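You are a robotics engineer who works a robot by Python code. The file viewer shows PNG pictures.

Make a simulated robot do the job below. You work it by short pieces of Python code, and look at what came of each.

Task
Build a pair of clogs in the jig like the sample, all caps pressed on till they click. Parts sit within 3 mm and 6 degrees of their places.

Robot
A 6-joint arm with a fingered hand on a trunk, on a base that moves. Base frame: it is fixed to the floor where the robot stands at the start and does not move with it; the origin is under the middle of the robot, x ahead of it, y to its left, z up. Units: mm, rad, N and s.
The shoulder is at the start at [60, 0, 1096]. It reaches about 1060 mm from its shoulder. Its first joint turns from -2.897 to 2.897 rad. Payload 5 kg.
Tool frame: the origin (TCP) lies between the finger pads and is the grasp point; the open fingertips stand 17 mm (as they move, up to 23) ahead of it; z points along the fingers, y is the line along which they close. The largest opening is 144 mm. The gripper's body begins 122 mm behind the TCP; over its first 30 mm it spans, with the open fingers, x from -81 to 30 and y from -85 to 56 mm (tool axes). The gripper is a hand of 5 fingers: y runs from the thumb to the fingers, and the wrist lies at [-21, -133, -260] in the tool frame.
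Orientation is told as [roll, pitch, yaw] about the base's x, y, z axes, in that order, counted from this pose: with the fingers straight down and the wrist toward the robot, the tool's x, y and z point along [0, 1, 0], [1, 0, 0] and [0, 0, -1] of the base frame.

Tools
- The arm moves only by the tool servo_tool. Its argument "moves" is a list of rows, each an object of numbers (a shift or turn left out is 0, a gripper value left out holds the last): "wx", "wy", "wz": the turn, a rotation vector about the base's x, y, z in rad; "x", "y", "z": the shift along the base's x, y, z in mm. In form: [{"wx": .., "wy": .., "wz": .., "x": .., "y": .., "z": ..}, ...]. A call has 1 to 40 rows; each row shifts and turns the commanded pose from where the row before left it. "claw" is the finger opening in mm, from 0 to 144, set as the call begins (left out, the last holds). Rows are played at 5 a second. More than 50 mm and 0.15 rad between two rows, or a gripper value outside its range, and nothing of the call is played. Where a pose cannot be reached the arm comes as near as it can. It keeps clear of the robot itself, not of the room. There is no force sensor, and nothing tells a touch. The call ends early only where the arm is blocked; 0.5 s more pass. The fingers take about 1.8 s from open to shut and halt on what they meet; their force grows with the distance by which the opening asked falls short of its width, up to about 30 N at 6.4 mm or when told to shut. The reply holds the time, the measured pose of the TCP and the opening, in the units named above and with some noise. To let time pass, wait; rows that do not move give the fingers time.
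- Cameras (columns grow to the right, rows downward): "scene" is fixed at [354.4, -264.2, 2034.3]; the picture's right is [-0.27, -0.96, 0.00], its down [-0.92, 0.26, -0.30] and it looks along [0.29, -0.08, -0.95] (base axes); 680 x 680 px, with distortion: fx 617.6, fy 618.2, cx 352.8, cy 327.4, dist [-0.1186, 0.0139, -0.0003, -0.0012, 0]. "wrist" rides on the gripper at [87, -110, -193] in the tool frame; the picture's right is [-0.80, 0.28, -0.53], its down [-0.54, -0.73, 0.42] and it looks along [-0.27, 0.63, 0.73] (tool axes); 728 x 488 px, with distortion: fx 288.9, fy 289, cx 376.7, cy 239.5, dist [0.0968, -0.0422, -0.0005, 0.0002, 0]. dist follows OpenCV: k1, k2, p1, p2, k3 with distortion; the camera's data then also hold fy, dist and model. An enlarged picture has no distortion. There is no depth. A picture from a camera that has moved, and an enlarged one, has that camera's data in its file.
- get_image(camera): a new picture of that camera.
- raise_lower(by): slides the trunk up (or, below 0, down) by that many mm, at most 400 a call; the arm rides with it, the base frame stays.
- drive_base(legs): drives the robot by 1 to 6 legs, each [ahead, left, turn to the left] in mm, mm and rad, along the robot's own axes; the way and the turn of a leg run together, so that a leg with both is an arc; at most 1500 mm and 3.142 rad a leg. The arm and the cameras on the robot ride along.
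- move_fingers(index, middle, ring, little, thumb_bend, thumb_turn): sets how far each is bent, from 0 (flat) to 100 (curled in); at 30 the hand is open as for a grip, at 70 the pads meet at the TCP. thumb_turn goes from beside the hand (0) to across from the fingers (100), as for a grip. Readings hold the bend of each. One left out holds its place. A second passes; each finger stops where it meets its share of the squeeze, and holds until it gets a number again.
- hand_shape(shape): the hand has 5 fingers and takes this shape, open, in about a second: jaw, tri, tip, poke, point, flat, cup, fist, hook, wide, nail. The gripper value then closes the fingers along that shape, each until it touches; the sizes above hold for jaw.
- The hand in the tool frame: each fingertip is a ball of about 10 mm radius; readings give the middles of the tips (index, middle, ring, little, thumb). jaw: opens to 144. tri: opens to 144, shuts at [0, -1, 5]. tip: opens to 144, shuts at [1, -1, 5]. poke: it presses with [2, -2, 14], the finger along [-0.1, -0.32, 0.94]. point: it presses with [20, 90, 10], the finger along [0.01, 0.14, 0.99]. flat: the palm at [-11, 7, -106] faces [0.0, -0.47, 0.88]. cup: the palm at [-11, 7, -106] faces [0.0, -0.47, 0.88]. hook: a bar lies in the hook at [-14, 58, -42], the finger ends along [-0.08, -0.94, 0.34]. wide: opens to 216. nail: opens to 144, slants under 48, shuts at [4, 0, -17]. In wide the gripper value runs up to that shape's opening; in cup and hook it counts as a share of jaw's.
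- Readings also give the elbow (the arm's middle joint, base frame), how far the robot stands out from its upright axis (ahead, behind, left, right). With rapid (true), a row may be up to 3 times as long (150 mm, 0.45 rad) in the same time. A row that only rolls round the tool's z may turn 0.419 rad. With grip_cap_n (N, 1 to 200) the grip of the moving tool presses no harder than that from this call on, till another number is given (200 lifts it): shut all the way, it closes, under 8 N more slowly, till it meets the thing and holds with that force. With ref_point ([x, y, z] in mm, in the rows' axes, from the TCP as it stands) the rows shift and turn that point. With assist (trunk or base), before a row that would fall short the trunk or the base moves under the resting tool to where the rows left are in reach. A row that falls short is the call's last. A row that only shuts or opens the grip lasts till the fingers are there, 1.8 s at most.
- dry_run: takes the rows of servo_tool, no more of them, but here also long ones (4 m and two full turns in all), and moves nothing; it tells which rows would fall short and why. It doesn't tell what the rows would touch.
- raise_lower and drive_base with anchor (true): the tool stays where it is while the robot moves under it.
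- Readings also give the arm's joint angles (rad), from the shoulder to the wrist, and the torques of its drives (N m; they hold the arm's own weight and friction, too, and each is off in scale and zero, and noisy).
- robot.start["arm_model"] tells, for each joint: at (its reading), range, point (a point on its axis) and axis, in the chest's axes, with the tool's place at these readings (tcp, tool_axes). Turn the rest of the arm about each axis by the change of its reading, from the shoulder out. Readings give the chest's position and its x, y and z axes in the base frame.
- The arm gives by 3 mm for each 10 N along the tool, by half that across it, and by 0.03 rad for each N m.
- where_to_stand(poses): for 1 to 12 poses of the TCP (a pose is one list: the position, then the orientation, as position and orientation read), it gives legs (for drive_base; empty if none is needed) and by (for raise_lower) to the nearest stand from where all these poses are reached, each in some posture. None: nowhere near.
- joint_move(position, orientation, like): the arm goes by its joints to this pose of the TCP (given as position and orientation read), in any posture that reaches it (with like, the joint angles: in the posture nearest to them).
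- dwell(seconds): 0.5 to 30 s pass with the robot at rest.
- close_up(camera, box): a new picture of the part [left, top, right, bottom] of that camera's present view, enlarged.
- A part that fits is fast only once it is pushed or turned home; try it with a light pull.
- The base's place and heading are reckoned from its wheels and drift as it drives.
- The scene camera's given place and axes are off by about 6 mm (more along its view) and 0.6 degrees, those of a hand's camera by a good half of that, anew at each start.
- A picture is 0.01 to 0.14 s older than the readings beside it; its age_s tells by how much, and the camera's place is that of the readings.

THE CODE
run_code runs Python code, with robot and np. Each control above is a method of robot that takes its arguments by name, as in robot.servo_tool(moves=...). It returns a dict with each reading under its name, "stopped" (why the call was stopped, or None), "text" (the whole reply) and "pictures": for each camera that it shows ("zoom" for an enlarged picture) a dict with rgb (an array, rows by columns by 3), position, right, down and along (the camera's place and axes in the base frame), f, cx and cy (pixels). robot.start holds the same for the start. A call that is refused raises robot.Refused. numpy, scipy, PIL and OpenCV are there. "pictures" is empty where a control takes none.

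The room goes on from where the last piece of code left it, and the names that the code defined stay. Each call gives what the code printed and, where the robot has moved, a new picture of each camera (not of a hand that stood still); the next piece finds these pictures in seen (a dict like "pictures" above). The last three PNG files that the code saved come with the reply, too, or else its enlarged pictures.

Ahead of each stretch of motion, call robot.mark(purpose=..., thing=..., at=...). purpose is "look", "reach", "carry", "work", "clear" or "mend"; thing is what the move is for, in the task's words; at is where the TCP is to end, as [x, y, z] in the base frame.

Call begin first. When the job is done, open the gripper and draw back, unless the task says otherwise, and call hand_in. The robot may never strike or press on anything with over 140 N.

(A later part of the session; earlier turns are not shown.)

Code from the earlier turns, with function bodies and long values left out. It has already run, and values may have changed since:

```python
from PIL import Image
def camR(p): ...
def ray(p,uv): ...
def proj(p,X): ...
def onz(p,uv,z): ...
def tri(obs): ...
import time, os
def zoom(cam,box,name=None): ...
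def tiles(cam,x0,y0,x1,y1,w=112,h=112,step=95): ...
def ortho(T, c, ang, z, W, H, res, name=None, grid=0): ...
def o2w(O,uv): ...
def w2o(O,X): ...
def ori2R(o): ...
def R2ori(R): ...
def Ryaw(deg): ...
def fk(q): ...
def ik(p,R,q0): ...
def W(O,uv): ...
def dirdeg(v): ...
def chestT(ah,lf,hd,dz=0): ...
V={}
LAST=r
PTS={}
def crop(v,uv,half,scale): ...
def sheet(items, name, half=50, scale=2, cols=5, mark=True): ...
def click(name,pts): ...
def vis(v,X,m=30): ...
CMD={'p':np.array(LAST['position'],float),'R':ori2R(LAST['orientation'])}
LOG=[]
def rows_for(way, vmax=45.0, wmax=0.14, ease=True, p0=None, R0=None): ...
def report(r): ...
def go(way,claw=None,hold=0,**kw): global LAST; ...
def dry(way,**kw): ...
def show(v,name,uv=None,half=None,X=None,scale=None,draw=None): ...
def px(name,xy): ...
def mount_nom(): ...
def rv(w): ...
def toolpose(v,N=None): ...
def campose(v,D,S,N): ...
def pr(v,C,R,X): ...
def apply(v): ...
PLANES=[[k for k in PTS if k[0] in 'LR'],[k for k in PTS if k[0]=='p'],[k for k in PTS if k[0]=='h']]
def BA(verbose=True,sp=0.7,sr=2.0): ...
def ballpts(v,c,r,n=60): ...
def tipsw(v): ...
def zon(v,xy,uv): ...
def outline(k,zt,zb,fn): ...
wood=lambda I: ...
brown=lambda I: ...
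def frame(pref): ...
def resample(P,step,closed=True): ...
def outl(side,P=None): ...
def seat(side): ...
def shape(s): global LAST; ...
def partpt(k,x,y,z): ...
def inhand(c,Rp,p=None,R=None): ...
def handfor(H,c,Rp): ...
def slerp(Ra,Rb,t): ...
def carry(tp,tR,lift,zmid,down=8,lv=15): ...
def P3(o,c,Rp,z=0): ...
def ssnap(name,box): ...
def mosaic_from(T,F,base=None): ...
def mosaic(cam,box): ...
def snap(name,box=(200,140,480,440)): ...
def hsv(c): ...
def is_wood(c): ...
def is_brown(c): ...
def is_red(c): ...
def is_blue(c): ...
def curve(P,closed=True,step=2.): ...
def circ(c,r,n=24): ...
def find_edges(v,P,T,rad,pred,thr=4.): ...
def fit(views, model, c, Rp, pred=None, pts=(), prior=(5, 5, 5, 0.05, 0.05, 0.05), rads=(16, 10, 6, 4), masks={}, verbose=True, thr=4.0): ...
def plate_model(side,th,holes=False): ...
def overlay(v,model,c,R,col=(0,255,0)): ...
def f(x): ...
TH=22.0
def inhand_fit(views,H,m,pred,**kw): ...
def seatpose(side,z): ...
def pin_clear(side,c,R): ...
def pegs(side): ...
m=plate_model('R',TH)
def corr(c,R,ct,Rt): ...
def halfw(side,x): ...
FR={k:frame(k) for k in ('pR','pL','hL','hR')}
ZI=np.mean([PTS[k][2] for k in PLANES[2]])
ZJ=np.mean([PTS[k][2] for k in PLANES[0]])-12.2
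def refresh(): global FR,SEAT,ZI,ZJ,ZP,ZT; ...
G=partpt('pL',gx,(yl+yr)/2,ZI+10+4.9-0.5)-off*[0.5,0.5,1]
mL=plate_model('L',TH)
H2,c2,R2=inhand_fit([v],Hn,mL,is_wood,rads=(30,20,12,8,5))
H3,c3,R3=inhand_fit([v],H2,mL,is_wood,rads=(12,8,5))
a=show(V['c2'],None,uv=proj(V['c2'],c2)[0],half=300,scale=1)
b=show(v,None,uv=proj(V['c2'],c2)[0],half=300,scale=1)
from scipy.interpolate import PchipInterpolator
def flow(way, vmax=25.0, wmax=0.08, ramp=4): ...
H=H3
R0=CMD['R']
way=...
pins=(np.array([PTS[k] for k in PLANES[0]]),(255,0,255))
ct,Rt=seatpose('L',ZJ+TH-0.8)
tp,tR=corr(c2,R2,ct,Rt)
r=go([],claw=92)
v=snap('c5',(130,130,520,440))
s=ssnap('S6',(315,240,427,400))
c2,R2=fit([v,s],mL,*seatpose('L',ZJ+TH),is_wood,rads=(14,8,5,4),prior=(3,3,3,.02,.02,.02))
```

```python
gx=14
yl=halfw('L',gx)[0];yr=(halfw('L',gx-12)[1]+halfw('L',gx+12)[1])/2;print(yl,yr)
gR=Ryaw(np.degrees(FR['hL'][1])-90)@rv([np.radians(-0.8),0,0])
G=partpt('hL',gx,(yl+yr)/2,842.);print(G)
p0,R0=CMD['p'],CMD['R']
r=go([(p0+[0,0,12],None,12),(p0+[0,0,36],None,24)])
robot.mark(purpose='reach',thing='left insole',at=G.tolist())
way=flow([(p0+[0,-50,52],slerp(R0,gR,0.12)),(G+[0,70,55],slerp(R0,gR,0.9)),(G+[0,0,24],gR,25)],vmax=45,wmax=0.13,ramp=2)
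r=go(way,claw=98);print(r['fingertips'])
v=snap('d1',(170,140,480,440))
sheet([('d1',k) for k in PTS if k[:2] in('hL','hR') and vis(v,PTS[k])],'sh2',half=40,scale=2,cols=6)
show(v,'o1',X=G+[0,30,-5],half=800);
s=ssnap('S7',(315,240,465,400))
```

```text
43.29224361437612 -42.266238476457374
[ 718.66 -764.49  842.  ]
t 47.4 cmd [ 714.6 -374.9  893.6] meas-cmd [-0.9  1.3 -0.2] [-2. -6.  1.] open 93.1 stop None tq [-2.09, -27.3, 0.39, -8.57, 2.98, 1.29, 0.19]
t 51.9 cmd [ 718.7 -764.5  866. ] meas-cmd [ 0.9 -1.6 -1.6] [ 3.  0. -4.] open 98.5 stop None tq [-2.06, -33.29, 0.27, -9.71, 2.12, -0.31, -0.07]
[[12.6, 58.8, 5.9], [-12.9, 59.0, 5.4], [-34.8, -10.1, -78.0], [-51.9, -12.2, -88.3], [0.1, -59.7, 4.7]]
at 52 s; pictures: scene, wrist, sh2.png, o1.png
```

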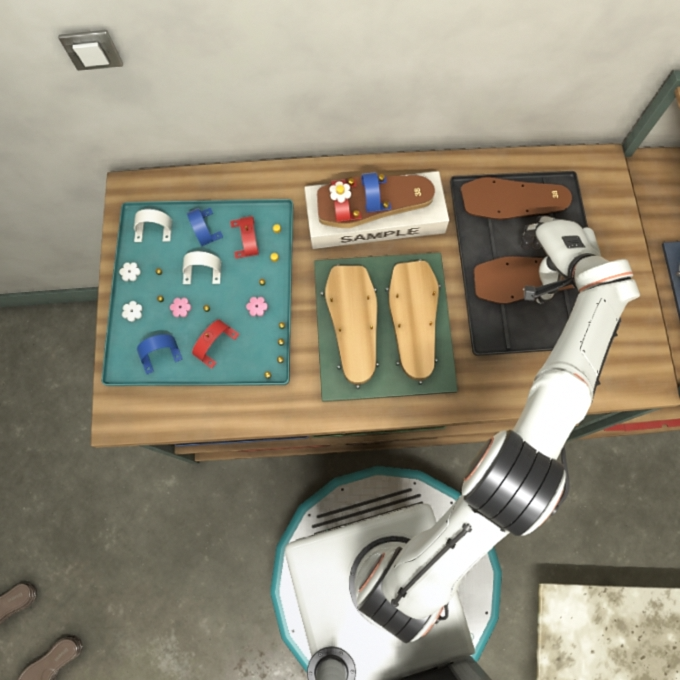

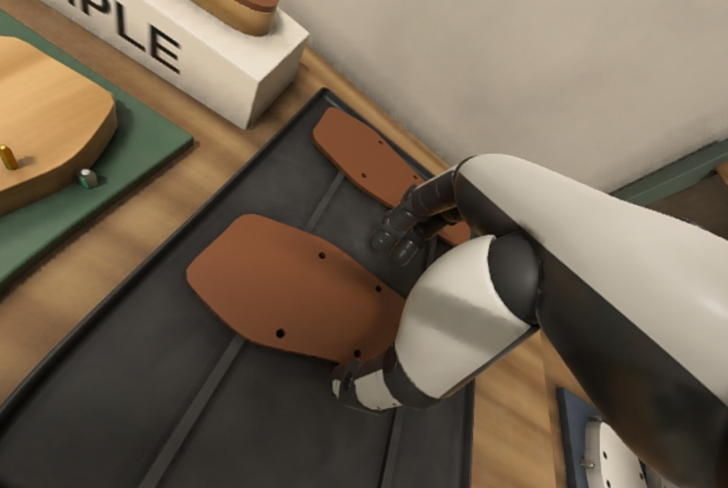

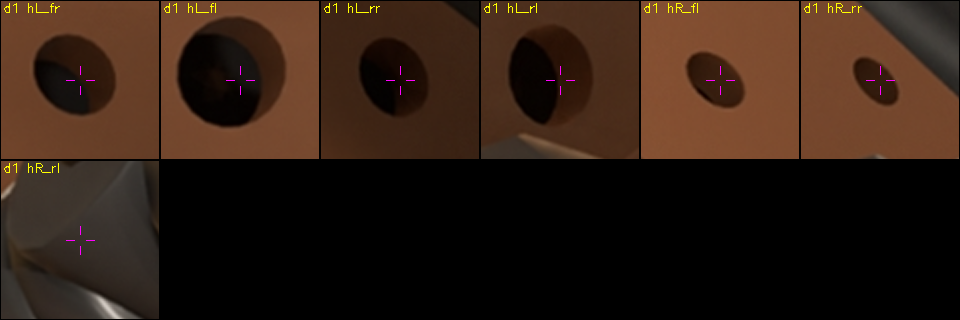

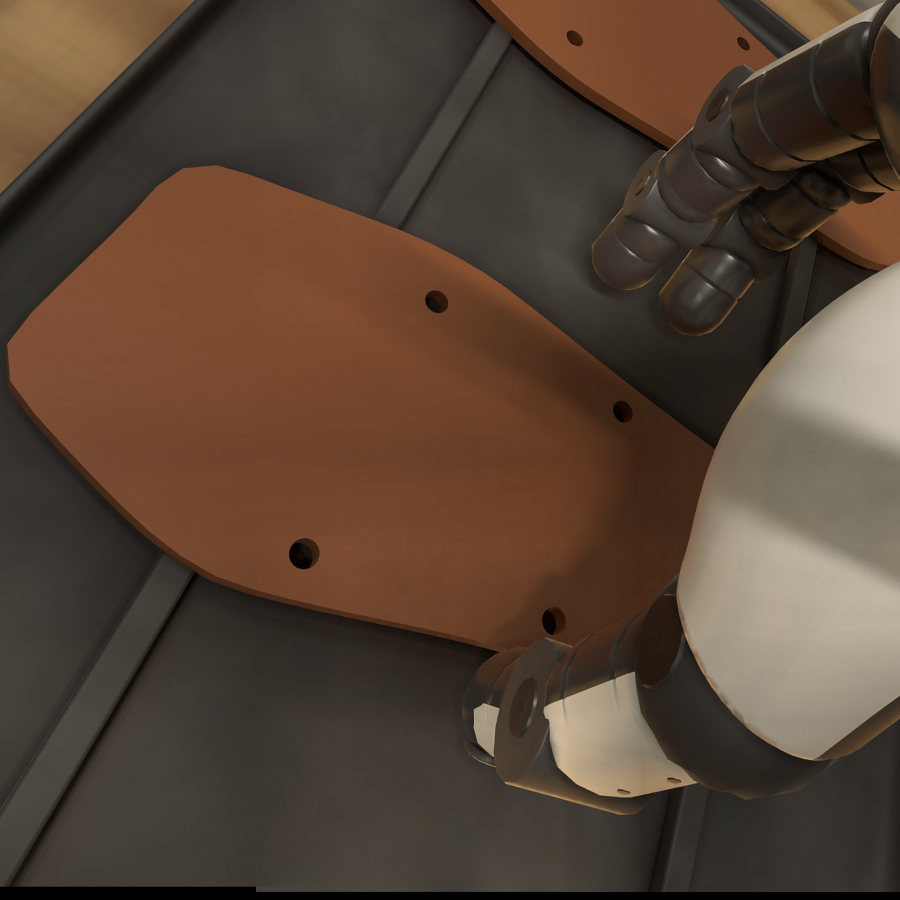

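```python
c,a=FR['hL']
for th in (4,5,6,7):
    ci,Ri=fit([V['a0'],V['a1'],V['S0']],plate_model('L',th,True),[c[0],c[1],ZI],rv([0,0,a]),is_brown,rads=(6,4,3),prior=(1,1,1,.002,.002,.01))
rt=tri([(V['a0'],px('b0',(374,669))),(V['S0'],px('b2',(536,618)))]) if False else None
X=np.array([584.,-667.4,830.])
a_=show(V['a0'],'r0',X=X+[0,4,0],half=45,scale=6);
b_=show(V['a0'],'r1',X=[710,-636,833],half=45,scale=6);
def ladder(v,X,zs): return (np.array([[X[0],X[1],z] for z in zs]),(0,255,0))
a_=show(V['a0'],'r0',X=X+[0,4,0],half=45,scale=6,draw=[ladder(V['a0'],onz(V['a0'],px('r0',(270,270)),830),[830,828,826,824])])
Image.fromarray(np.clip(np.hstack([a_*2.2,b_*1.6]),0,255).astype(np.uint8)).save('cmp.png');os.remove('r0.png');os.remove('r1.png')
```

```text
fit [ 716.13 -778.07  835.81] rpy [-0.16  0.06 78.54] n [102, 190, 342] inl 0.78 sd [0.06 0.05 0.12] [0.05 0.07 0.04]
fit [ 716.17 -778.1   835.77] rpy [-0.15  0.05 78.52] n [100, 188, 325] inl 0.9 sd [0.06 0.05 0.11] [0.05 0.07 0.04]
fit [ 716.24 -778.12  835.74] rpy [-0.11  0.07 78.5 ] n [101, 190, 310] inl 0.87 sd [0.06 0.05 0.12] [0.05 0.07 0.04]
fit [ 716.22 -778.11  835.74] rpy [-0.14  0.07 78.51] n [96, 156, 307] inl 0.82 sd [0.06 0.05 0.12] [0.05 0.07 0.04]
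at 52 s; pictures: cmp.png
```

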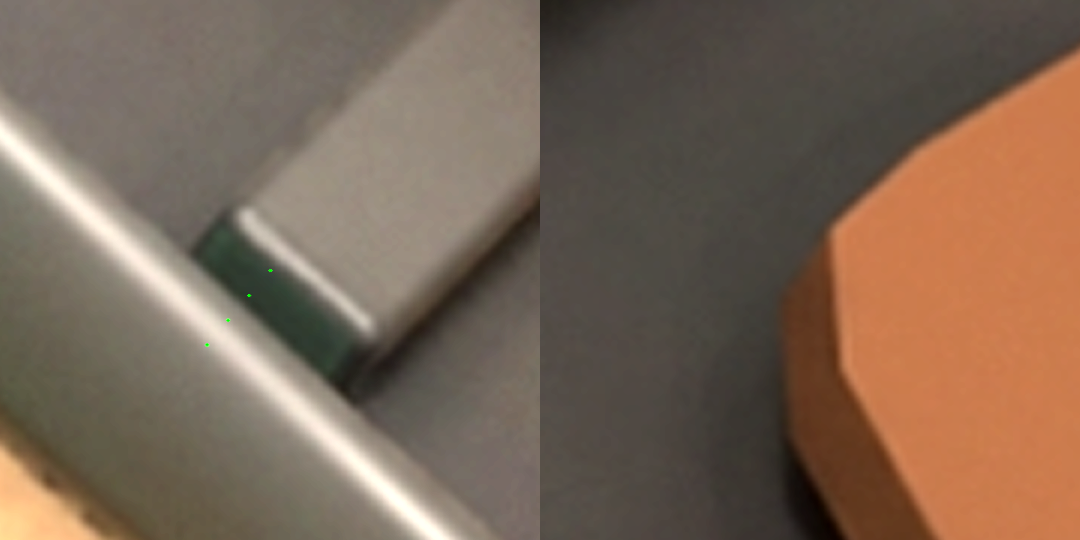

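```python
v=V['d1'];u=px('o1',(790,285));X=onz(v,u,830.7);print(X)
d=rv([0,0,np.radians(-11.5)])@[1,0,0]
a_=show(v,'r0',uv=u,half=60,scale=5)
u2=px('o1',(672,830));b_=show(v,'r1',uv=u2,half=60,scale=5)
for nm,uu in (('r0',u),('r1',u2)):
    X=onz(v,uu,830.7);q=proj(v,[X,X-[0,0,4],X+10*d]);print(nm,(q[1:]-q[0])*5)
Image.fromarray(np.clip(np.hstack([a_*3.,b_*3.]),0,255).astype(np.uint8)).save('cmp.png');os.remove('r0.png');os.remove('r1.png')
```

```text
[ 823.05 -850.87  830.7 ]
r0 [[ -64.32   39.11]
 [  38.   -177.67]]
r1 [[ -82.57   -0.89]
 [  83.66 -389.58]]
at 52 s; pictures: cmp.png
```

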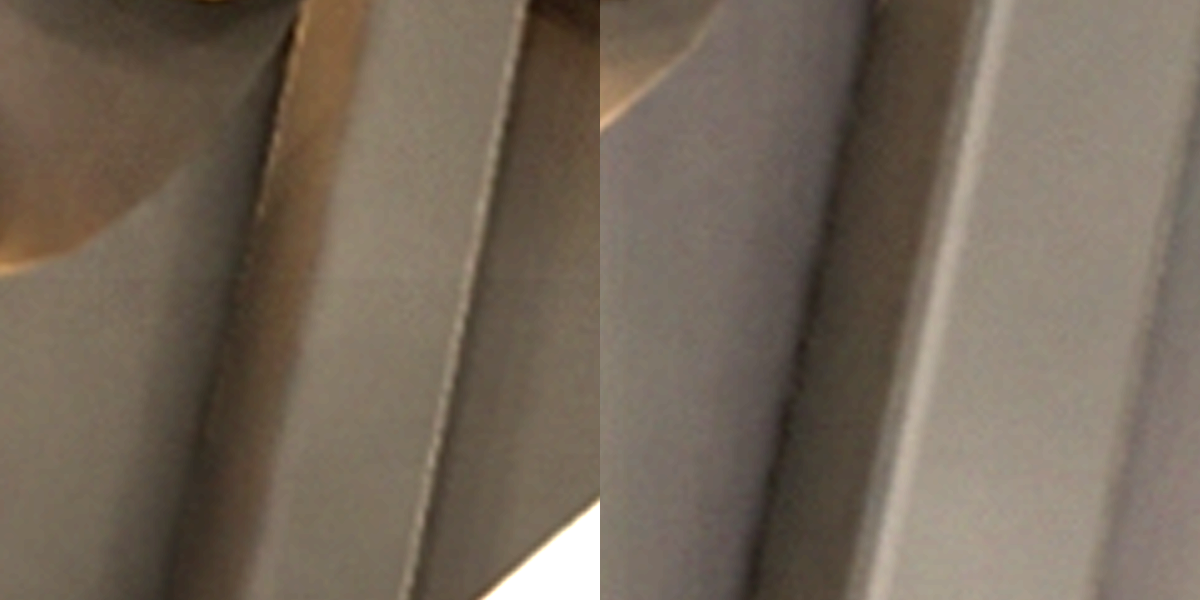

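```python
TI=5.0;ZI=835.7;mIL=plate_model('L',TI,True);mIR=plate_model('R',TI,True)
ci,Ri=fit([v],mIL,[c[0],c[1],ZI],rv([0,0,a]),is_brown,rads=(12,8,5,3),prior=(2,2,1,.003,.003,.01))
tips=np.array(LAST['fingertips'])[[0,1,4]];print('tips z',(tips@v['tR'].T)[:,2],v['tp']-v['cp'])
want=ci+Ri@[gx,(yl+yr)/2,0];want[2]=ci[2]-11+10.8+5.3-0.8
G=CMD['p']+(want-v['tp']);print(G)
r=go([(G+[0,0,5],None,11),(G,None,2.5)])
r=go([],claw=0,grip_cap_n=14);print(r['fingertips'])
Hn=inhand(ci,Ri,want+[0,0,0.8],v['tR'])
robot.mark(purpose='carry',thing='left insole',at=[711.,-375.,868.])
r=go([(G+[0,0,9],None,2.3)],hold=1);print(r['fingertips'])
v=snap('d2',(170,170,500,440))
H2,c2,R2=inhand_fit([v],Hn,mIL,is_brown,rads=(30,20,12,8,5,3))
show(v,'o1',X=c2+[0,30,0],half=900,draw=[overlay(v,mIL,c2,R2)]);
```

```text
fit [ 716.39 -777.69  835.5 ] rpy [-0.12 -0.04 78.42] n [213] inl 0.96 sd [0.09 0.05 0.18] [0.1  0.11 0.06]
tips z [-5.18 -4.67 -5.44] [ 0.76  0.3  -1.  ]
[ 717.93 -764.16  840.8 ]
t 53.2 cmd [ 717.9 -764.2  840.8] meas-cmd [0.1 1.2 1.2] [ 4.  2. -2.] open 98.5 stop None tq [-2.35, -32.21, 0.53, -10.03, 1.76, -0.02, 0.12]
t 53.9 cmd [ 717.9 -764.2  840.8] meas-cmd [-0.3  1.4  1.3] [1. 4. 1.] open 85.2 stop None tq [-2.48, -32.34, 0.05, -8.79, 1.83, -0.29, 0.09]
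[[12.2, 52.3, 6.0], [-13.7, 50.8, 6.2], [-34.8, -10.1, -78.0], [-51.9, -12.2, -88.3], [0.6, -55.7, 3.6]]
t 55.4 cmd [ 717.9 -764.2  849.8] meas-cmd [0.3 0.1 0.3] [1. 3. 1.] open 61.8 stop None tq [-2.19, -32.14, 0.36, -9.05, 1.56, -0.17, 0.04]
[[11.7, 40.3, 5.5], [-12.7, 41.3, 4.2], [-36.4, -8.8, -91.9], [-51.9, -8.3, -99.1], [0.6, -41.6, 4.4]]
fit [ 713.   -776.99  836.55] rpy [-4.76 -0.74 78.05] n [75] inl 0.68 sd [0.09 0.1  0.33] [0.21 0.86 0.06]
in hand [-13.38  -1.94  13.37] change [ 0.62 -2.42  8.26] [-4.8   0.65  0.49]
at 55 s; pictures: scene, wrist, o1.png
```

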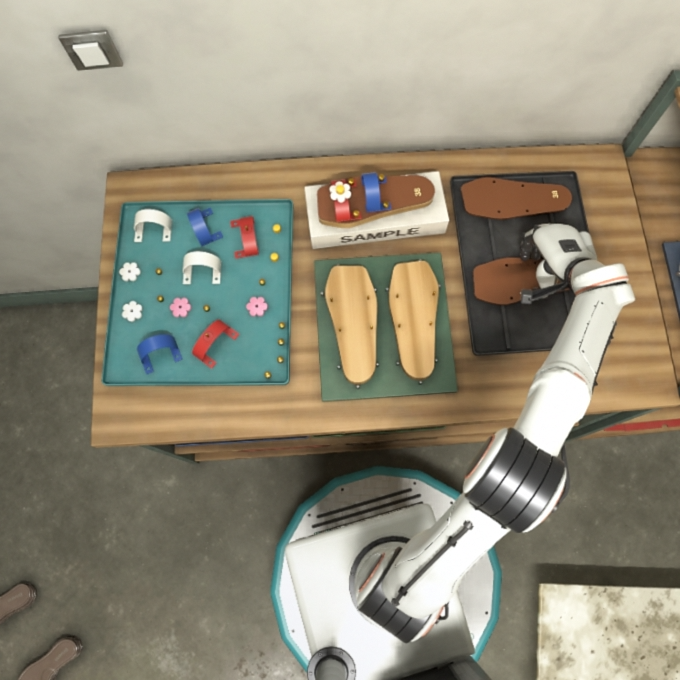

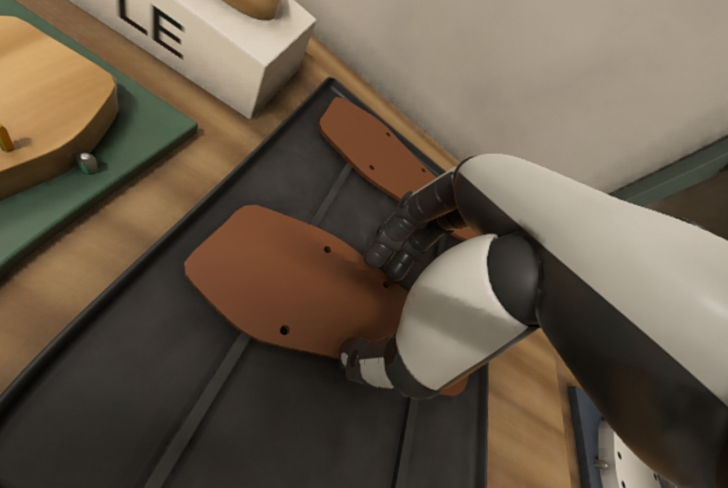

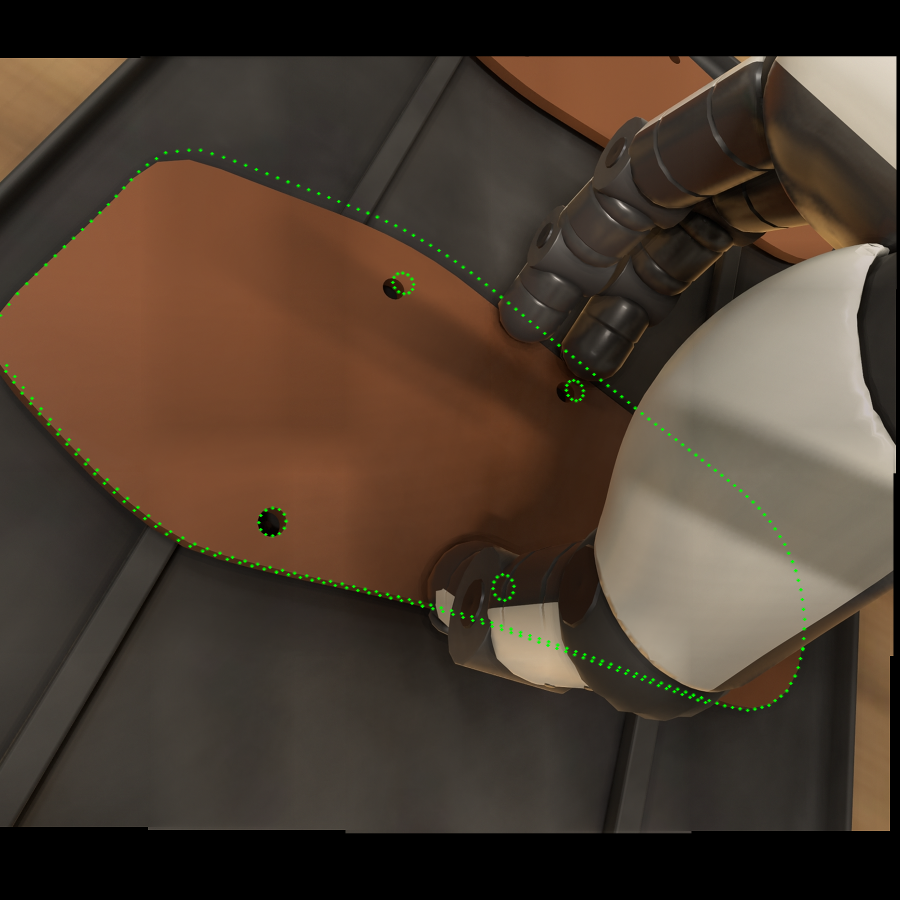

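```python
c,a=FR['hL']
ci,Ri=fit([v],mIL,[c[0]-3,c[1]+0.5,ZI],rv([0,0,a]),is_brown,rads=(20,12,8,5,3),prior=(3,3,.5,.002,.002,.02))
want=ci+Ri@[gx,(yl+yr)/2,0];G=CMD['p']+(want-v['tp']);G[2]=841.6;print(G)
robot.mark(purpose='mend',thing='left insole',at=G.tolist())
r=go([(CMD['p']+[0,0,2.5],None)],claw=93,hold=2)
r=go([(G+[0,0,4],None,7),(G,None,2)]);print(r['fingertips'])
r=go([],claw=0,grip_cap_n=20,hold=7);print(r['fingertips'],r['bend'])
v=snap('d3',(280,200,480,420))
ci,Ri=fit([v],mIL,ci,Ri,is_brown,rads=(20,12,8,5,3),prior=(3,3,.5,.002,.002,.02))
tw=tipsw(v);print('tips in part',((tw-ci)@Ri)[[0,1,4]])
show(v,'o1',X=v['tp'],half=600,draw=[overlay(v,mIL,ci,Ri)]+[(ballpts(v,t,10),(255,0,255)) for t in tw[[0,1,4]]]);
```

```text
fit [ 713.03 -776.36  835.37] rpy [-0.05 -0.06 78.41] n [200] inl 0.94 sd [0.05 0.05 0.11] [0.07 0.08 0.04]
[ 715.8  -762.45  841.6 ]
t 56.5 cmd [ 717.9 -764.2  852.3] meas-cmd [ 1.2  0.3 -0.7] [ 1.  3. -4.] open 91.8 stop None tq [-1.23, -33.79, 0.81, -9.55, 2.1, -0.32, 0.05]
t 57.6 cmd [ 715.8 -762.5  841.6] meas-cmd [1.1 1.2 0.2] [ 1.  3. -4.] open 92.3 stop None tq [-2.06, -32.84, 0.28, -10.4, 1.87, -0.12, 0.14]
[[13.0, 56.4, 5.9], [-12.2, 57.5, 4.9], [-34.5, -9.5, -77.9], [-52.6, -12.6, -88.3], [-0.4, -58.5, 3.5]]
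t 59.7 cmd [ 715.8 -762.5  841.6] meas-cmd [0.3 0.8 1.4] [ 1.  3. -6.] open 78.0 stop None tq [-1.88, -31.17, 0.78, -8.41, 1.79, -0.15, 0.03]
[[12.1, 50.0, 6.6], [-11.7, 47.5, 4.8], [-35.2, -8.4, -91.9], [-51.4, -7.0, -99.8], [-0.2, -52.3, 3.5]] [48.0, 50.0, 100.0, 100.0, 49.0, 100.0]
fit [ 713.27 -773.79  835.12] rpy [-0.04  0.   78.14] n [125] inl 0.95 sd [0.06 0.12 0.16] [0.08 0.09 0.05]
tips in part [[ 24.94 -50.15  -0.11]
 [  1.14 -47.68   1.68]
 [ 12.44  52.15   1.87]]
at 60 s; pictures: scene, wrist, o1.png
```

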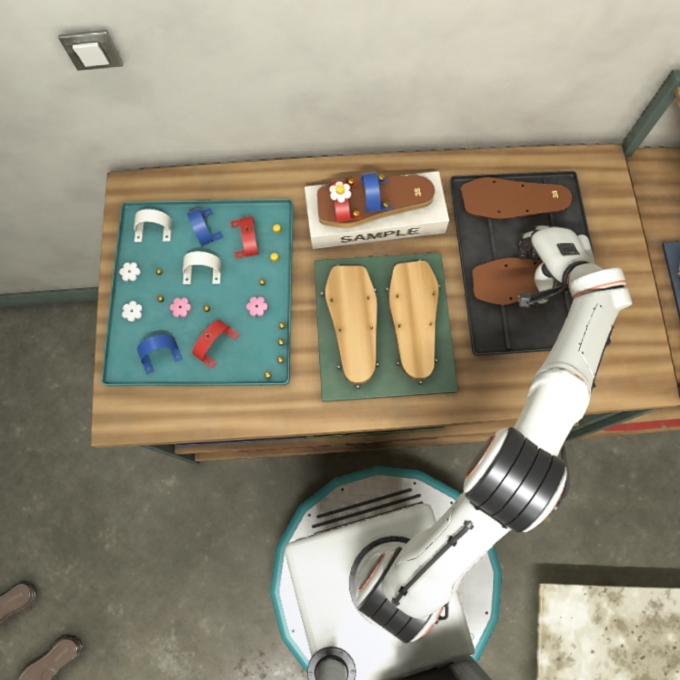

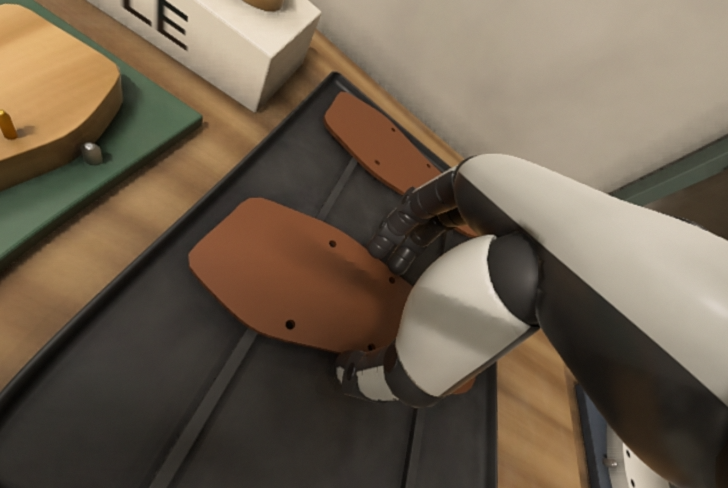

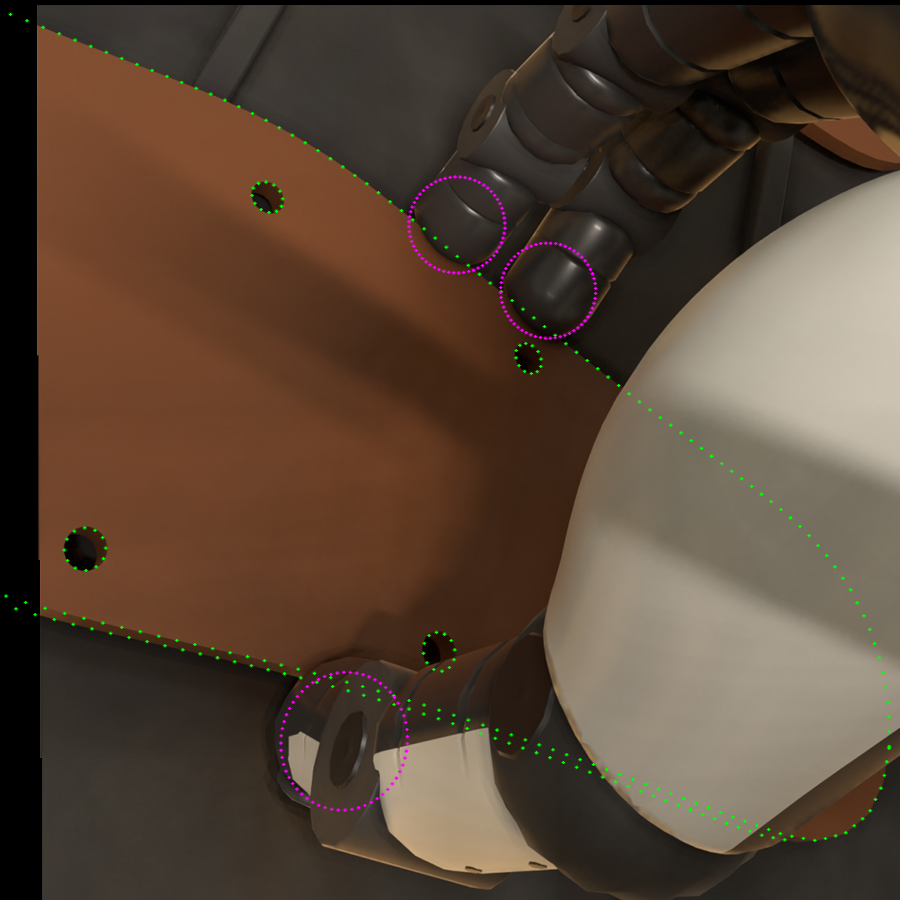

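```python
Hn=inhand(ci,Ri,v['tp'],v['tR'])
r=go([(G+[0,0,-3],None,1.5)]);print(r['fingertips'])
r=go([(G+[0,0,7],None,1.7)]);print(r['fingertips'])
v=snap('d4',(170,170,500,440))
H2,c2,R2=inhand_fit([v],Hn,mIL,is_brown,rads=(30,20,12,8,5,3),prior=(5,5,5,.02,.02,.05))
tw=tipsw(v);print('tips in part',((tw-c2)@R2)[[0,1,4]])
show(v,'o1',X=c2+[0,30,0],half=900,draw=[overlay(v,mIL,c2,R2)]);
```

```text
t 60.2 cmd [ 715.8 -762.5  838.6] meas-cmd [0.4 0.8 3.9] [-0. -0. -3.] open 78.0 stop None tq [-2.4, -28.53, -0.23, -7.94, 1.39, -0.18, 0.0]
[[12.1, 50.0, 6.6], [-11.7, 47.5, 4.8], [-35.7, -6.7, -92.9], [-51.4, -7.0, -99.8], [-0.2, -52.3, 3.5]]
t 61.9 cmd [ 715.8 -762.5  848.6] meas-cmd [0.3 0.4 0.7] [-1.  2. -3.] open 62.4 stop None tq [-1.91, -31.87, 0.49, -8.55, 1.87, -0.12, -0.02]
[[11.5, 41.4, 5.2], [-12.2, 41.8, 4.6], [-36.5, -6.0, -92.3], [-52.9, -7.8, -99.2], [-0.2, -39.9, 4.0]]
fit [ 714.21 -771.2   836.6 ] rpy [-0.26 -0.01 78.45] n [196] inl 0.95 sd [0.05 0.05 0.14] [0.11 0.14 0.05]
in hand [-10.89  -0.58  13.64] change [ 1.86 -0.38  7.69] [-0.36  0.04 -0.23]
tips in part [[ 22.31 -41.98   8.61]
 [ -1.39 -42.33   9.24]
 [ 10.78  39.35   9.44]]
at 62 s; pictures: scene, wrist, o1.png
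```

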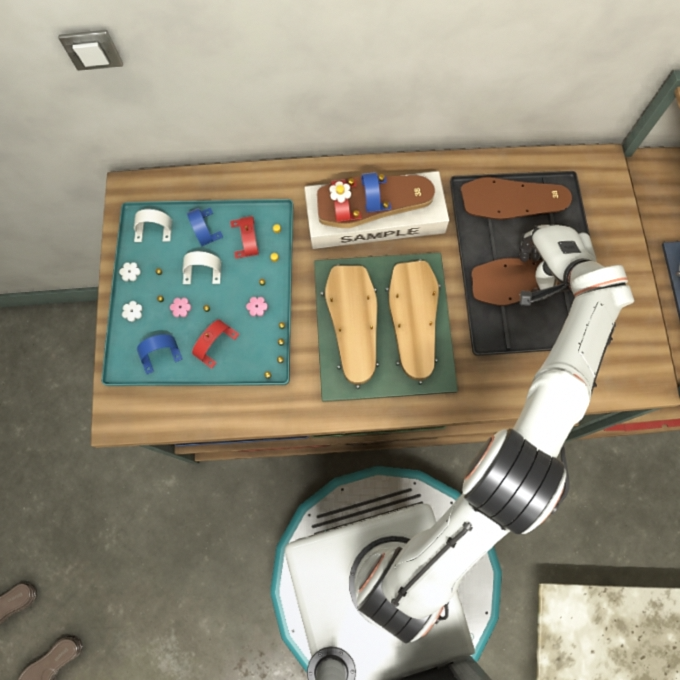

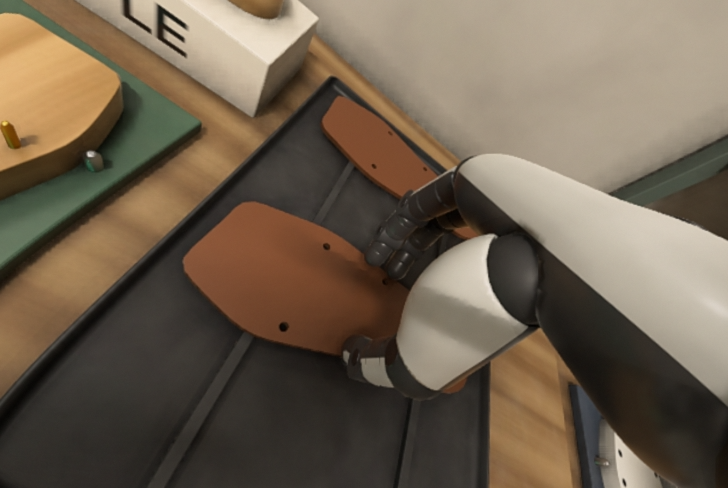

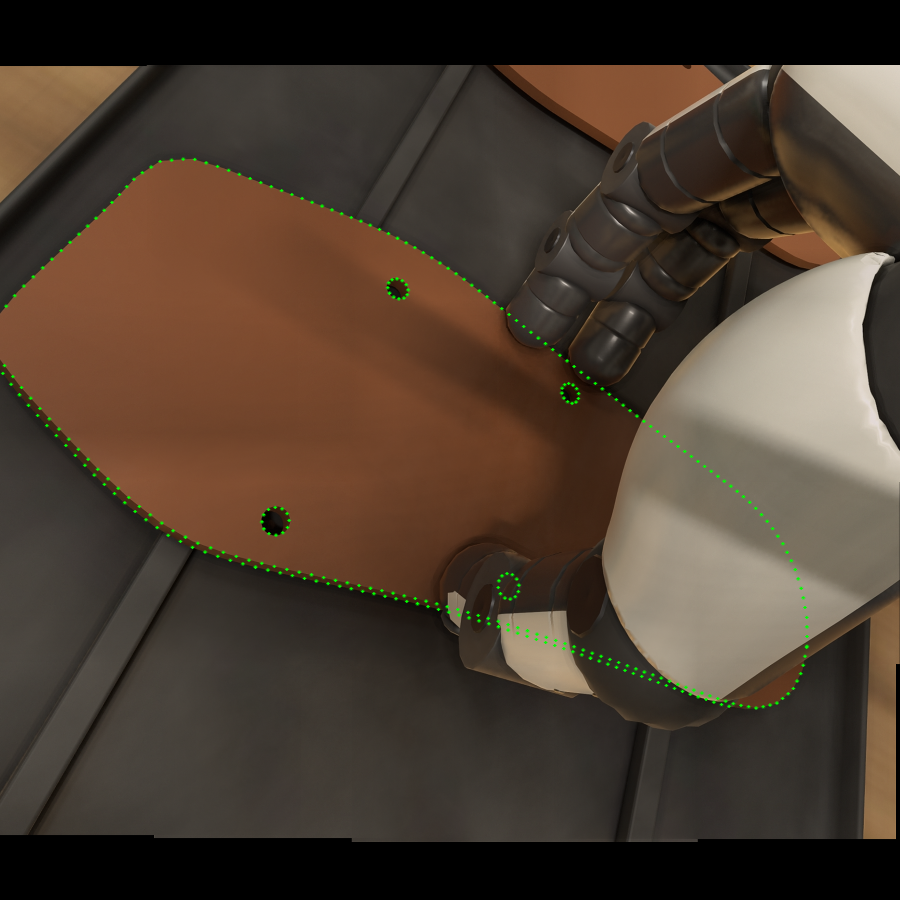

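```python
r=go([(G+[0,0,12],None,1.7)],hold=1);print(r['fingertips'])
v=snap('d5',(170,170,500,440))
H3,c3,R3=inhand_fit([v],H2,mIL,is_brown,rads=(30,20,12,8,5,3),prior=(5,5,5,.02,.02,.05))
tw=tipsw(v);print('tips in part',((tw-c3)@R3)[[0,1,4]])
show(v,'o1',X=v['tp'],half=500);
```

```text
t 62.8 cmd [ 715.8 -762.5  853.6] meas-cmd [-0.4  0.9 -1.4] [ 1. -0. -1.] open 61.6 stop None tq [-1.11, -33.26, -0.03, -10.16, 2.19, -0.23, -0.01]
[[11.5, 41.4, 5.2], [-12.2, 41.8, 4.6], [-36.5, -6.0, -92.3], [-52.9, -7.8, -99.2], [-0.3, -40.0, 4.0]]
fit [ 714.27 -771.59  837.61] rpy [-0.69 -0.39 78.66] n [196] inl 0.95 sd [0.05 0.05 0.13] [0.1  0.14 0.05]
in hand [-10.95  -0.68  13.99] change [-0.06 -0.1   0.34] [-0.26  0.35 -0.13]
tips in part [[ 22.33 -42.17   8.62]
 [ -1.37 -42.47   9.4 ]
 [ 10.89  39.28   9.9 ]]
at 63 s; pictures: scene, wrist, o1.png
```

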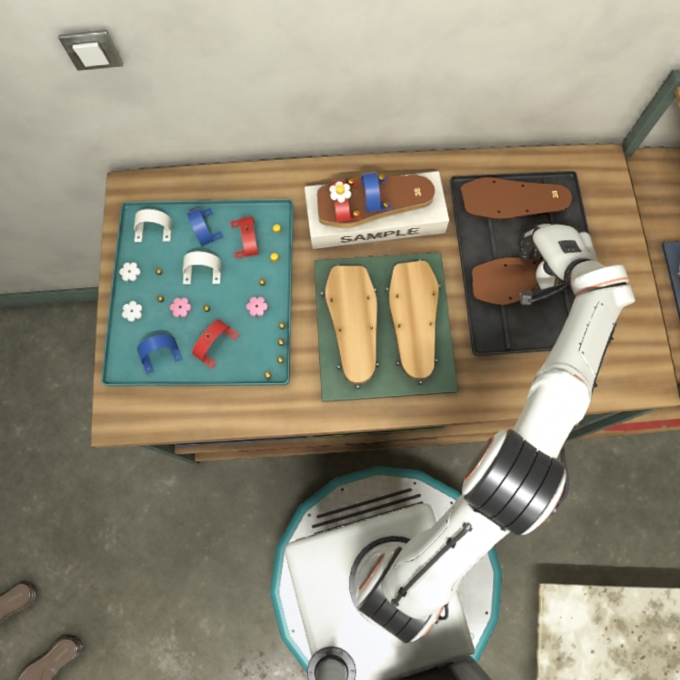

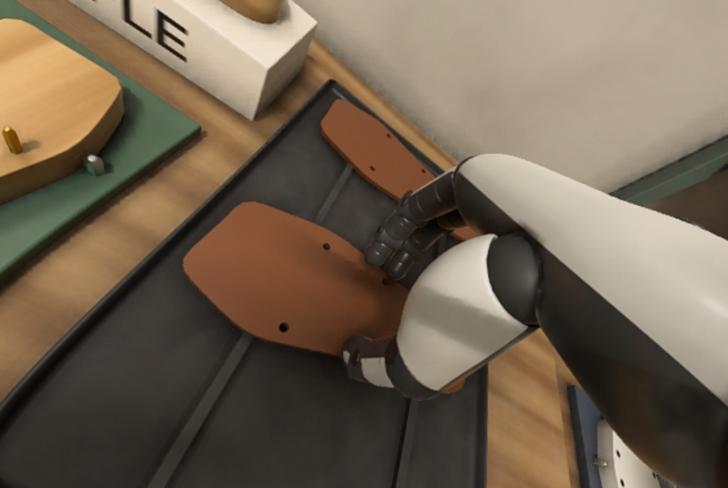

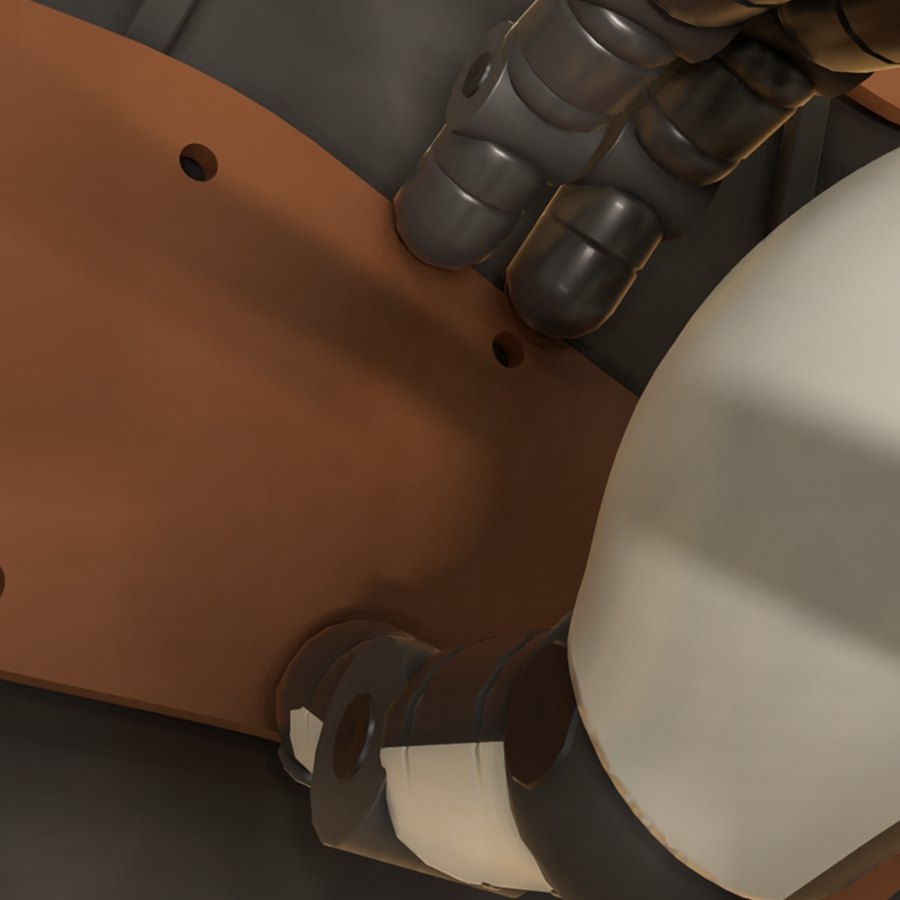

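```python
robot.mark(purpose='carry',thing='left insole',at=[708.,-375.,876.])
r=go(flow([(G+[0,0,26],None)],vmax=3,ramp=2),hold=1);print(r['fingertips'])
v=snap('d6',(170,170,500,440))
H4,c3,R3=inhand_fit([v],H3,mIL,is_brown,rads=(30,20,12,8,5,3),prior=(5,5,5,.02,.02,.05))
tw=tipsw(v);print('tips in part',((tw-c3)@R3)[[0,1,4]])
show(v,'o1',X=c3+[0,30,0],half=900,draw=[overlay(v,mIL,c3,R3)]);
```

```text
t 64.4 cmd [ 715.8 -762.5  867.6] meas-cmd [ 0.7  0.8 -0.3] [ 1. -0. -1.] open 61.6 stop None tq [-1.43, -33.35, 0.01, -10.34, 1.99, -0.21, 0.13]
[[11.5, 41.4, 5.2], [-12.2, 41.8, 4.6], [-36.5, -6.0, -92.3], [-52.9, -7.8, -99.2], [-0.3, -40.0, 4.0]]
fit [ 713.65 -772.4   852.37] rpy [-0.7  -0.38 78.53] n [184] inl 0.95 sd [0.06 0.05 0.13] [0.1  0.14 0.06]
in hand [-10.94  -0.68  14.01] change [ 0.01 -0.    0.02] [-0.02 -0.    0.01]
tips in part [[ 22.32 -42.18   8.63]
 [ -1.37 -42.48   9.4 ]
 [ 10.88  39.27   9.94]]
at 64 s; pictures: scene, wrist, o1.png
```

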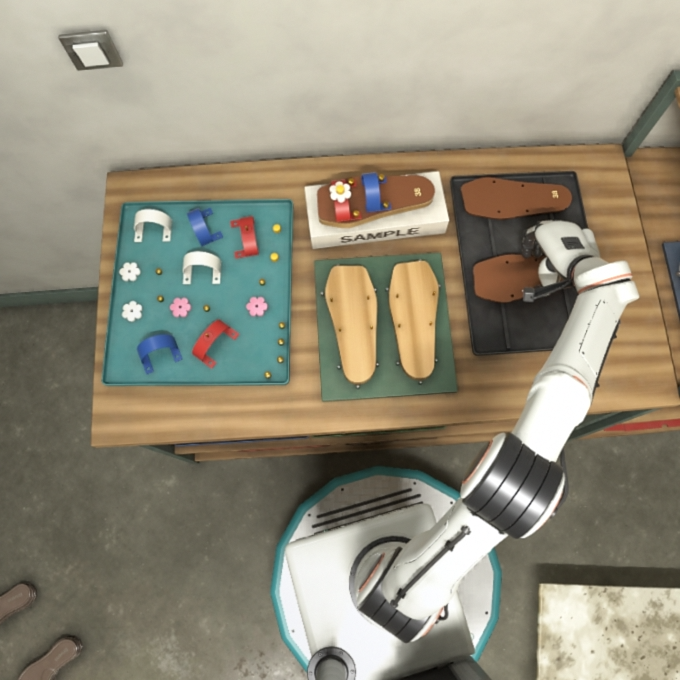

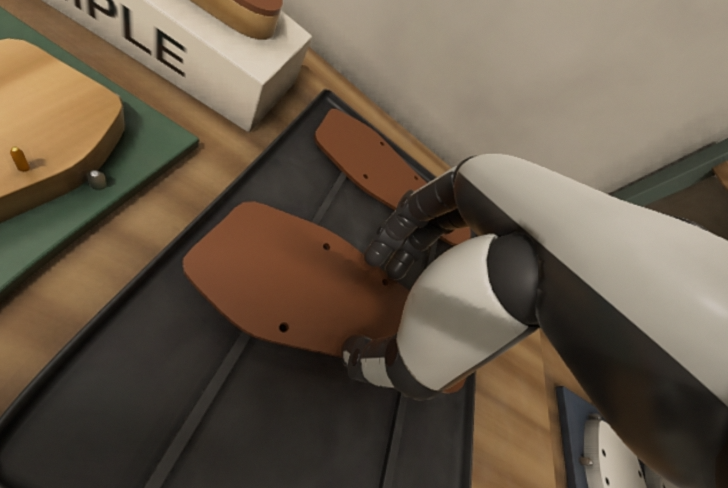

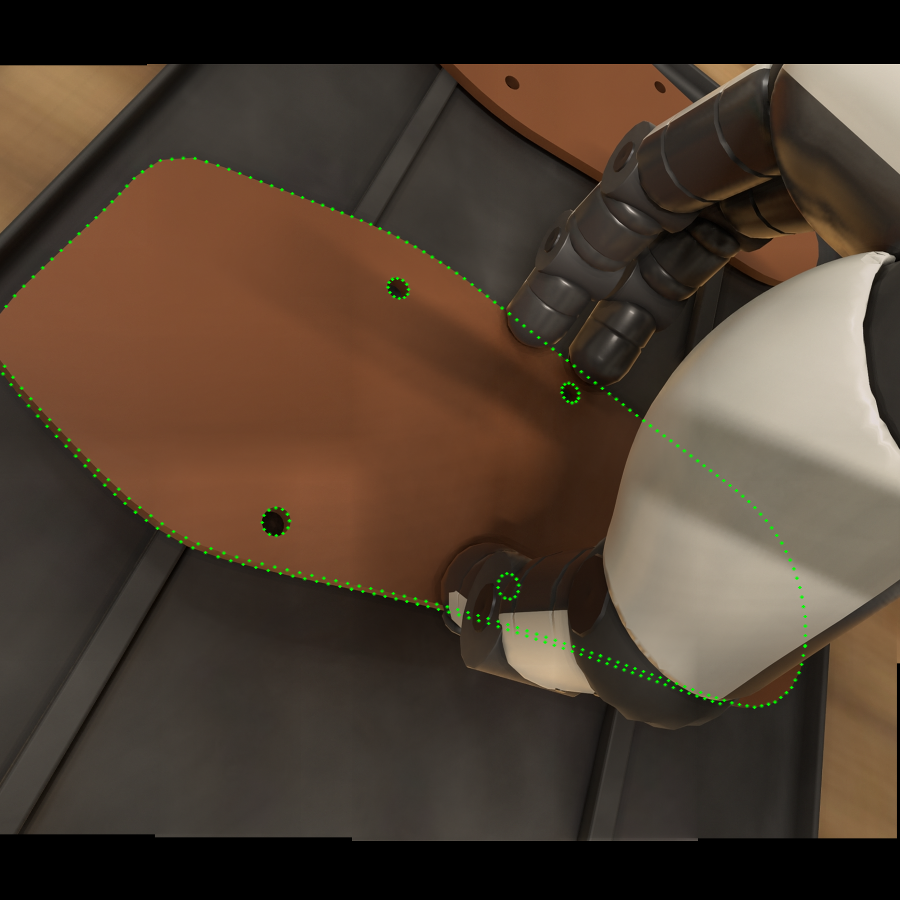

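```python
s=V['S7'];SO={}
for sd,mm in (('L',mL),('R',m)):
    SO[sd]=fit([s],mm,*seatpose(sd,ZJ+TH),is_wood,rads=(14,8,5,4),prior=(3,3,.01,.0001,.0001,.02));print(pin_clear(sd,*SO[sd]))
    for k,P in zip(('rl','rr','fl','fr'),P3(pegs(sd),*SO[sd],16.3)): PTS['q'+sd+'_'+k]=P
QK=[k for k in PTS if k[0]=='q']
sheet([('S7',k) for k in QK],'sh1',half=20,scale=4,cols=4)
sheet([(vn,k) for vn in ('c5','c4','d1') for k in QK+PLANES[0] if vis(V[vn],PTS[k]) and not(vn=='c4' and k[:2]=='qL')],'sh2',half=40,scale=2,cols=6)
```

```text
fit [ 697.09 -372.7   857.39] rpy [  0.     0.   -11.41] n [215] inl 0.78 sd [0.08 0.04 0.01] [0.01 0.01 0.04]
[4.94 6.5  4.1  6.75 3.95 5.4 ]
fit [ 673.9  -488.66  857.39] rpy [  0.     0.   -11.25] n [240] inl 0.76 sd [0.08 0.04 0.01] [0.01 0.01 0.04]
[4.88 5.55 5.24 5.22 5.71 5.63]
at 64 s; pictures: sh1.png, sh2.png
```

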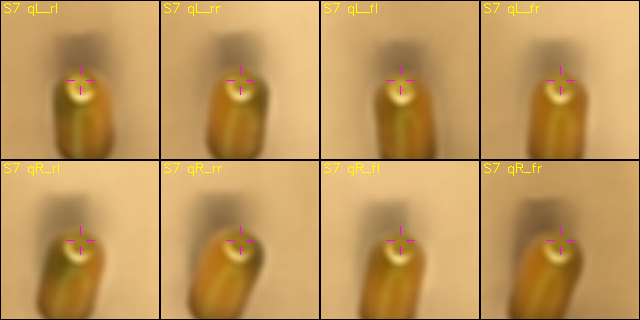

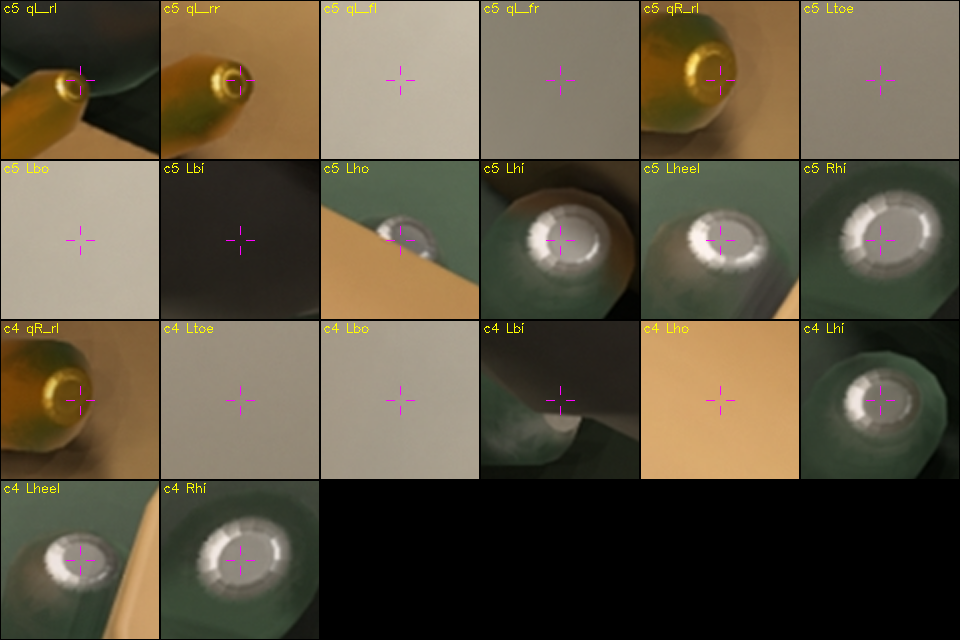

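```python
click('sh1',[(81,87),(240,86),(401,88),(560,88),(80,248),(240,248),(400,249),(560,250)])
click('sh2',[(72,86),(234,82),(712,73),(574,237),(730,237),(891,231),(69,394),(886,399),(85,560),(245,556)])
PLANES.append(QK);BA();refresh();ZI=835.7
def pegframe(sd):
    A=pegs(sd);B=np.array([PTS['q%s_%s'%(sd,k)] for k in ('rl','rr','fl','fr')])
    a=A-A.mean(0);b=B[:,:2]-B[:,:2].mean(0);th=np.arctan2((a[:,0]*b[:,1]-a[:,1]*b[:,0]).sum(),(a*b).sum());R=rv([0,0,th])
    c=B.mean(0)-R@np.r_[A.mean(0),0];return c,R
for sd in 'LR': c,R=pegframe(sd);print(sd,c,dirdeg(R[:,0]),np.abs(P3(pegs(sd),c,R)-[PTS['q%s_%s'%(sd,k)] for k in ('rl','rr','fl','fr')]).max())
H=H4;c,R=pegframe('L')
tp,tR=handfor(H,c+[0,0,TI+5],R);tp=tp+[0,0,0.5];print(tp,np.degrees(R2ori(tR)))
R0=CMD['R'];p0=CMD['p']
way=flow([(p0+[-1,8,28],None,12),([708,-700,906],slerp(R0,tR,0.12)),([700,-560,908],slerp(R0,tR,0.55)),(tp+[-2,-25,8],tR),(tp,tR,8)],vmax=22,wmax=0.075)
print(len(way),dry(way))
r=go(way);print(r['fingertips'],r['joint angles'])
v=snap('d7',(130,150,500,440));s=ssnap('S8',(315,240,427,400))
H5,c2,R2=inhand_fit([v,s],H,mIL,is_brown,rads=(20,14,8,5,3),prior=(3,3,3,.02,.02,.02))
def refs(): return (np.array([PTS[k] for k in PLANES[0]+QK]),(255,0,255))
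show(s,'o2',X=[700,-380,860],half=450,draw=[overlay(s,mIL,c2,R2),refs()]);
show(v,'o1',X=[730,-375,870],half=1000,draw=[overlay(v,mIL,c2,R2),refs()]);
```

```text
S0 rms 0.17 worst Lheel 0.6 None
a0 rms 0.7 worst Lheel 2.4 [ 0.02  0.06  0.53  1.59 -0.66 -0.47]
a1 rms 0.4 worst Rtoe 0.8 [ 0.16  0.66 -0.46 -0.97  1.16 -0.22]
b1 rms 0.51 worst Rheel 1.0 [ 0.15  0.54 -0.1   0.04 -0.    0.08]
b3 rms 0.25 worst Rheel 0.5 [-0.08 -0.31 -0.32  0.82 -0.2   0.02]
c1 rms 0.29 worst pL_rr 0.6 [ 0.01 -0.71  0.32 -0.11  0.3   0.46]
S7 rms 0.02 worst qL_rl 0.1 None
c5 rms 0.41 worst Lhi 1.0 [-0.24 -0.15 -0.12 -0.03 -0.11  0.51]
c4 rms 0.17 worst qR_rl 0.3 [-0.02 -0.07  0.18  0.18  0.16 -0.12]
tip a1 [ 0.66 -0.1 ]
tip a1 [ 1.46 -1.96]
tip a0 [-1.13  2.35]
tip a0 [-0.65  1.33]
D [ 0.55 -0.54  0.86 -1.52  1.86 -1.08] +- [0.54 0.49 0.68 1.29 1.68 1.62]
S [ 2.41 -1.72 -3.09 -2.9  11.63  4.99]
planes [np.float64(847.5), np.float64(868.6), np.float64(835.4), np.float64(872.0)] pt sd [0.94 0.75 0.99]
L [ 697.17 -372.53  872.02] -11.400109466768836 0.042103349235617316
R [ 673.78 -488.6   872.02] -11.29788073558123 0.07761674913774641
[ 707.84 -375.43  896.44] [  -0.43    0.02 -101.64]
30 every row is in reach
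fingertips at the last pose, as now bent (base frame): [[712.0, -417.0, 891.0], [688.0, -413.0, 891.0], [675.0, -362.0, 988.0], [659.0, -356.0, 996.0], [715.0, -335.0, 892.0]]
t 71.3 cmd [ 707.8 -375.4  896.4] meas-cmd [ 0.9  0.7 -0.7] [-3.  5. -2.] open 61.5 stop None tq [-0.71, -25.59, 0.12, -8.43, -2.6, 0.13, 0.02]
[[11.5, 41.4, 5.2], [-12.2, 41.8, 4.6], [-36.5, -6.0, -92.3], [-52.9, -7.8, -99.2], [-0.3, -40.0, 4.0]] [-0.136, 0.262, 0.0, 1.805, -1.108, 1.649, 1.637]
fit [ 699.1  -371.93  882.59] rpy [ -0.14   0.23 -11.52] n [141, 68] inl 0.71 sd [0.05 0.06 0.15] [0.15 0.11 0.05]
in hand [-10.66  -0.88  14.12] change [ 0.28 -0.2   0.12] [ 0.05 -0.04 -0.05]
at 71 s; pictures: scene, wrist, o2.png, o1.png
```

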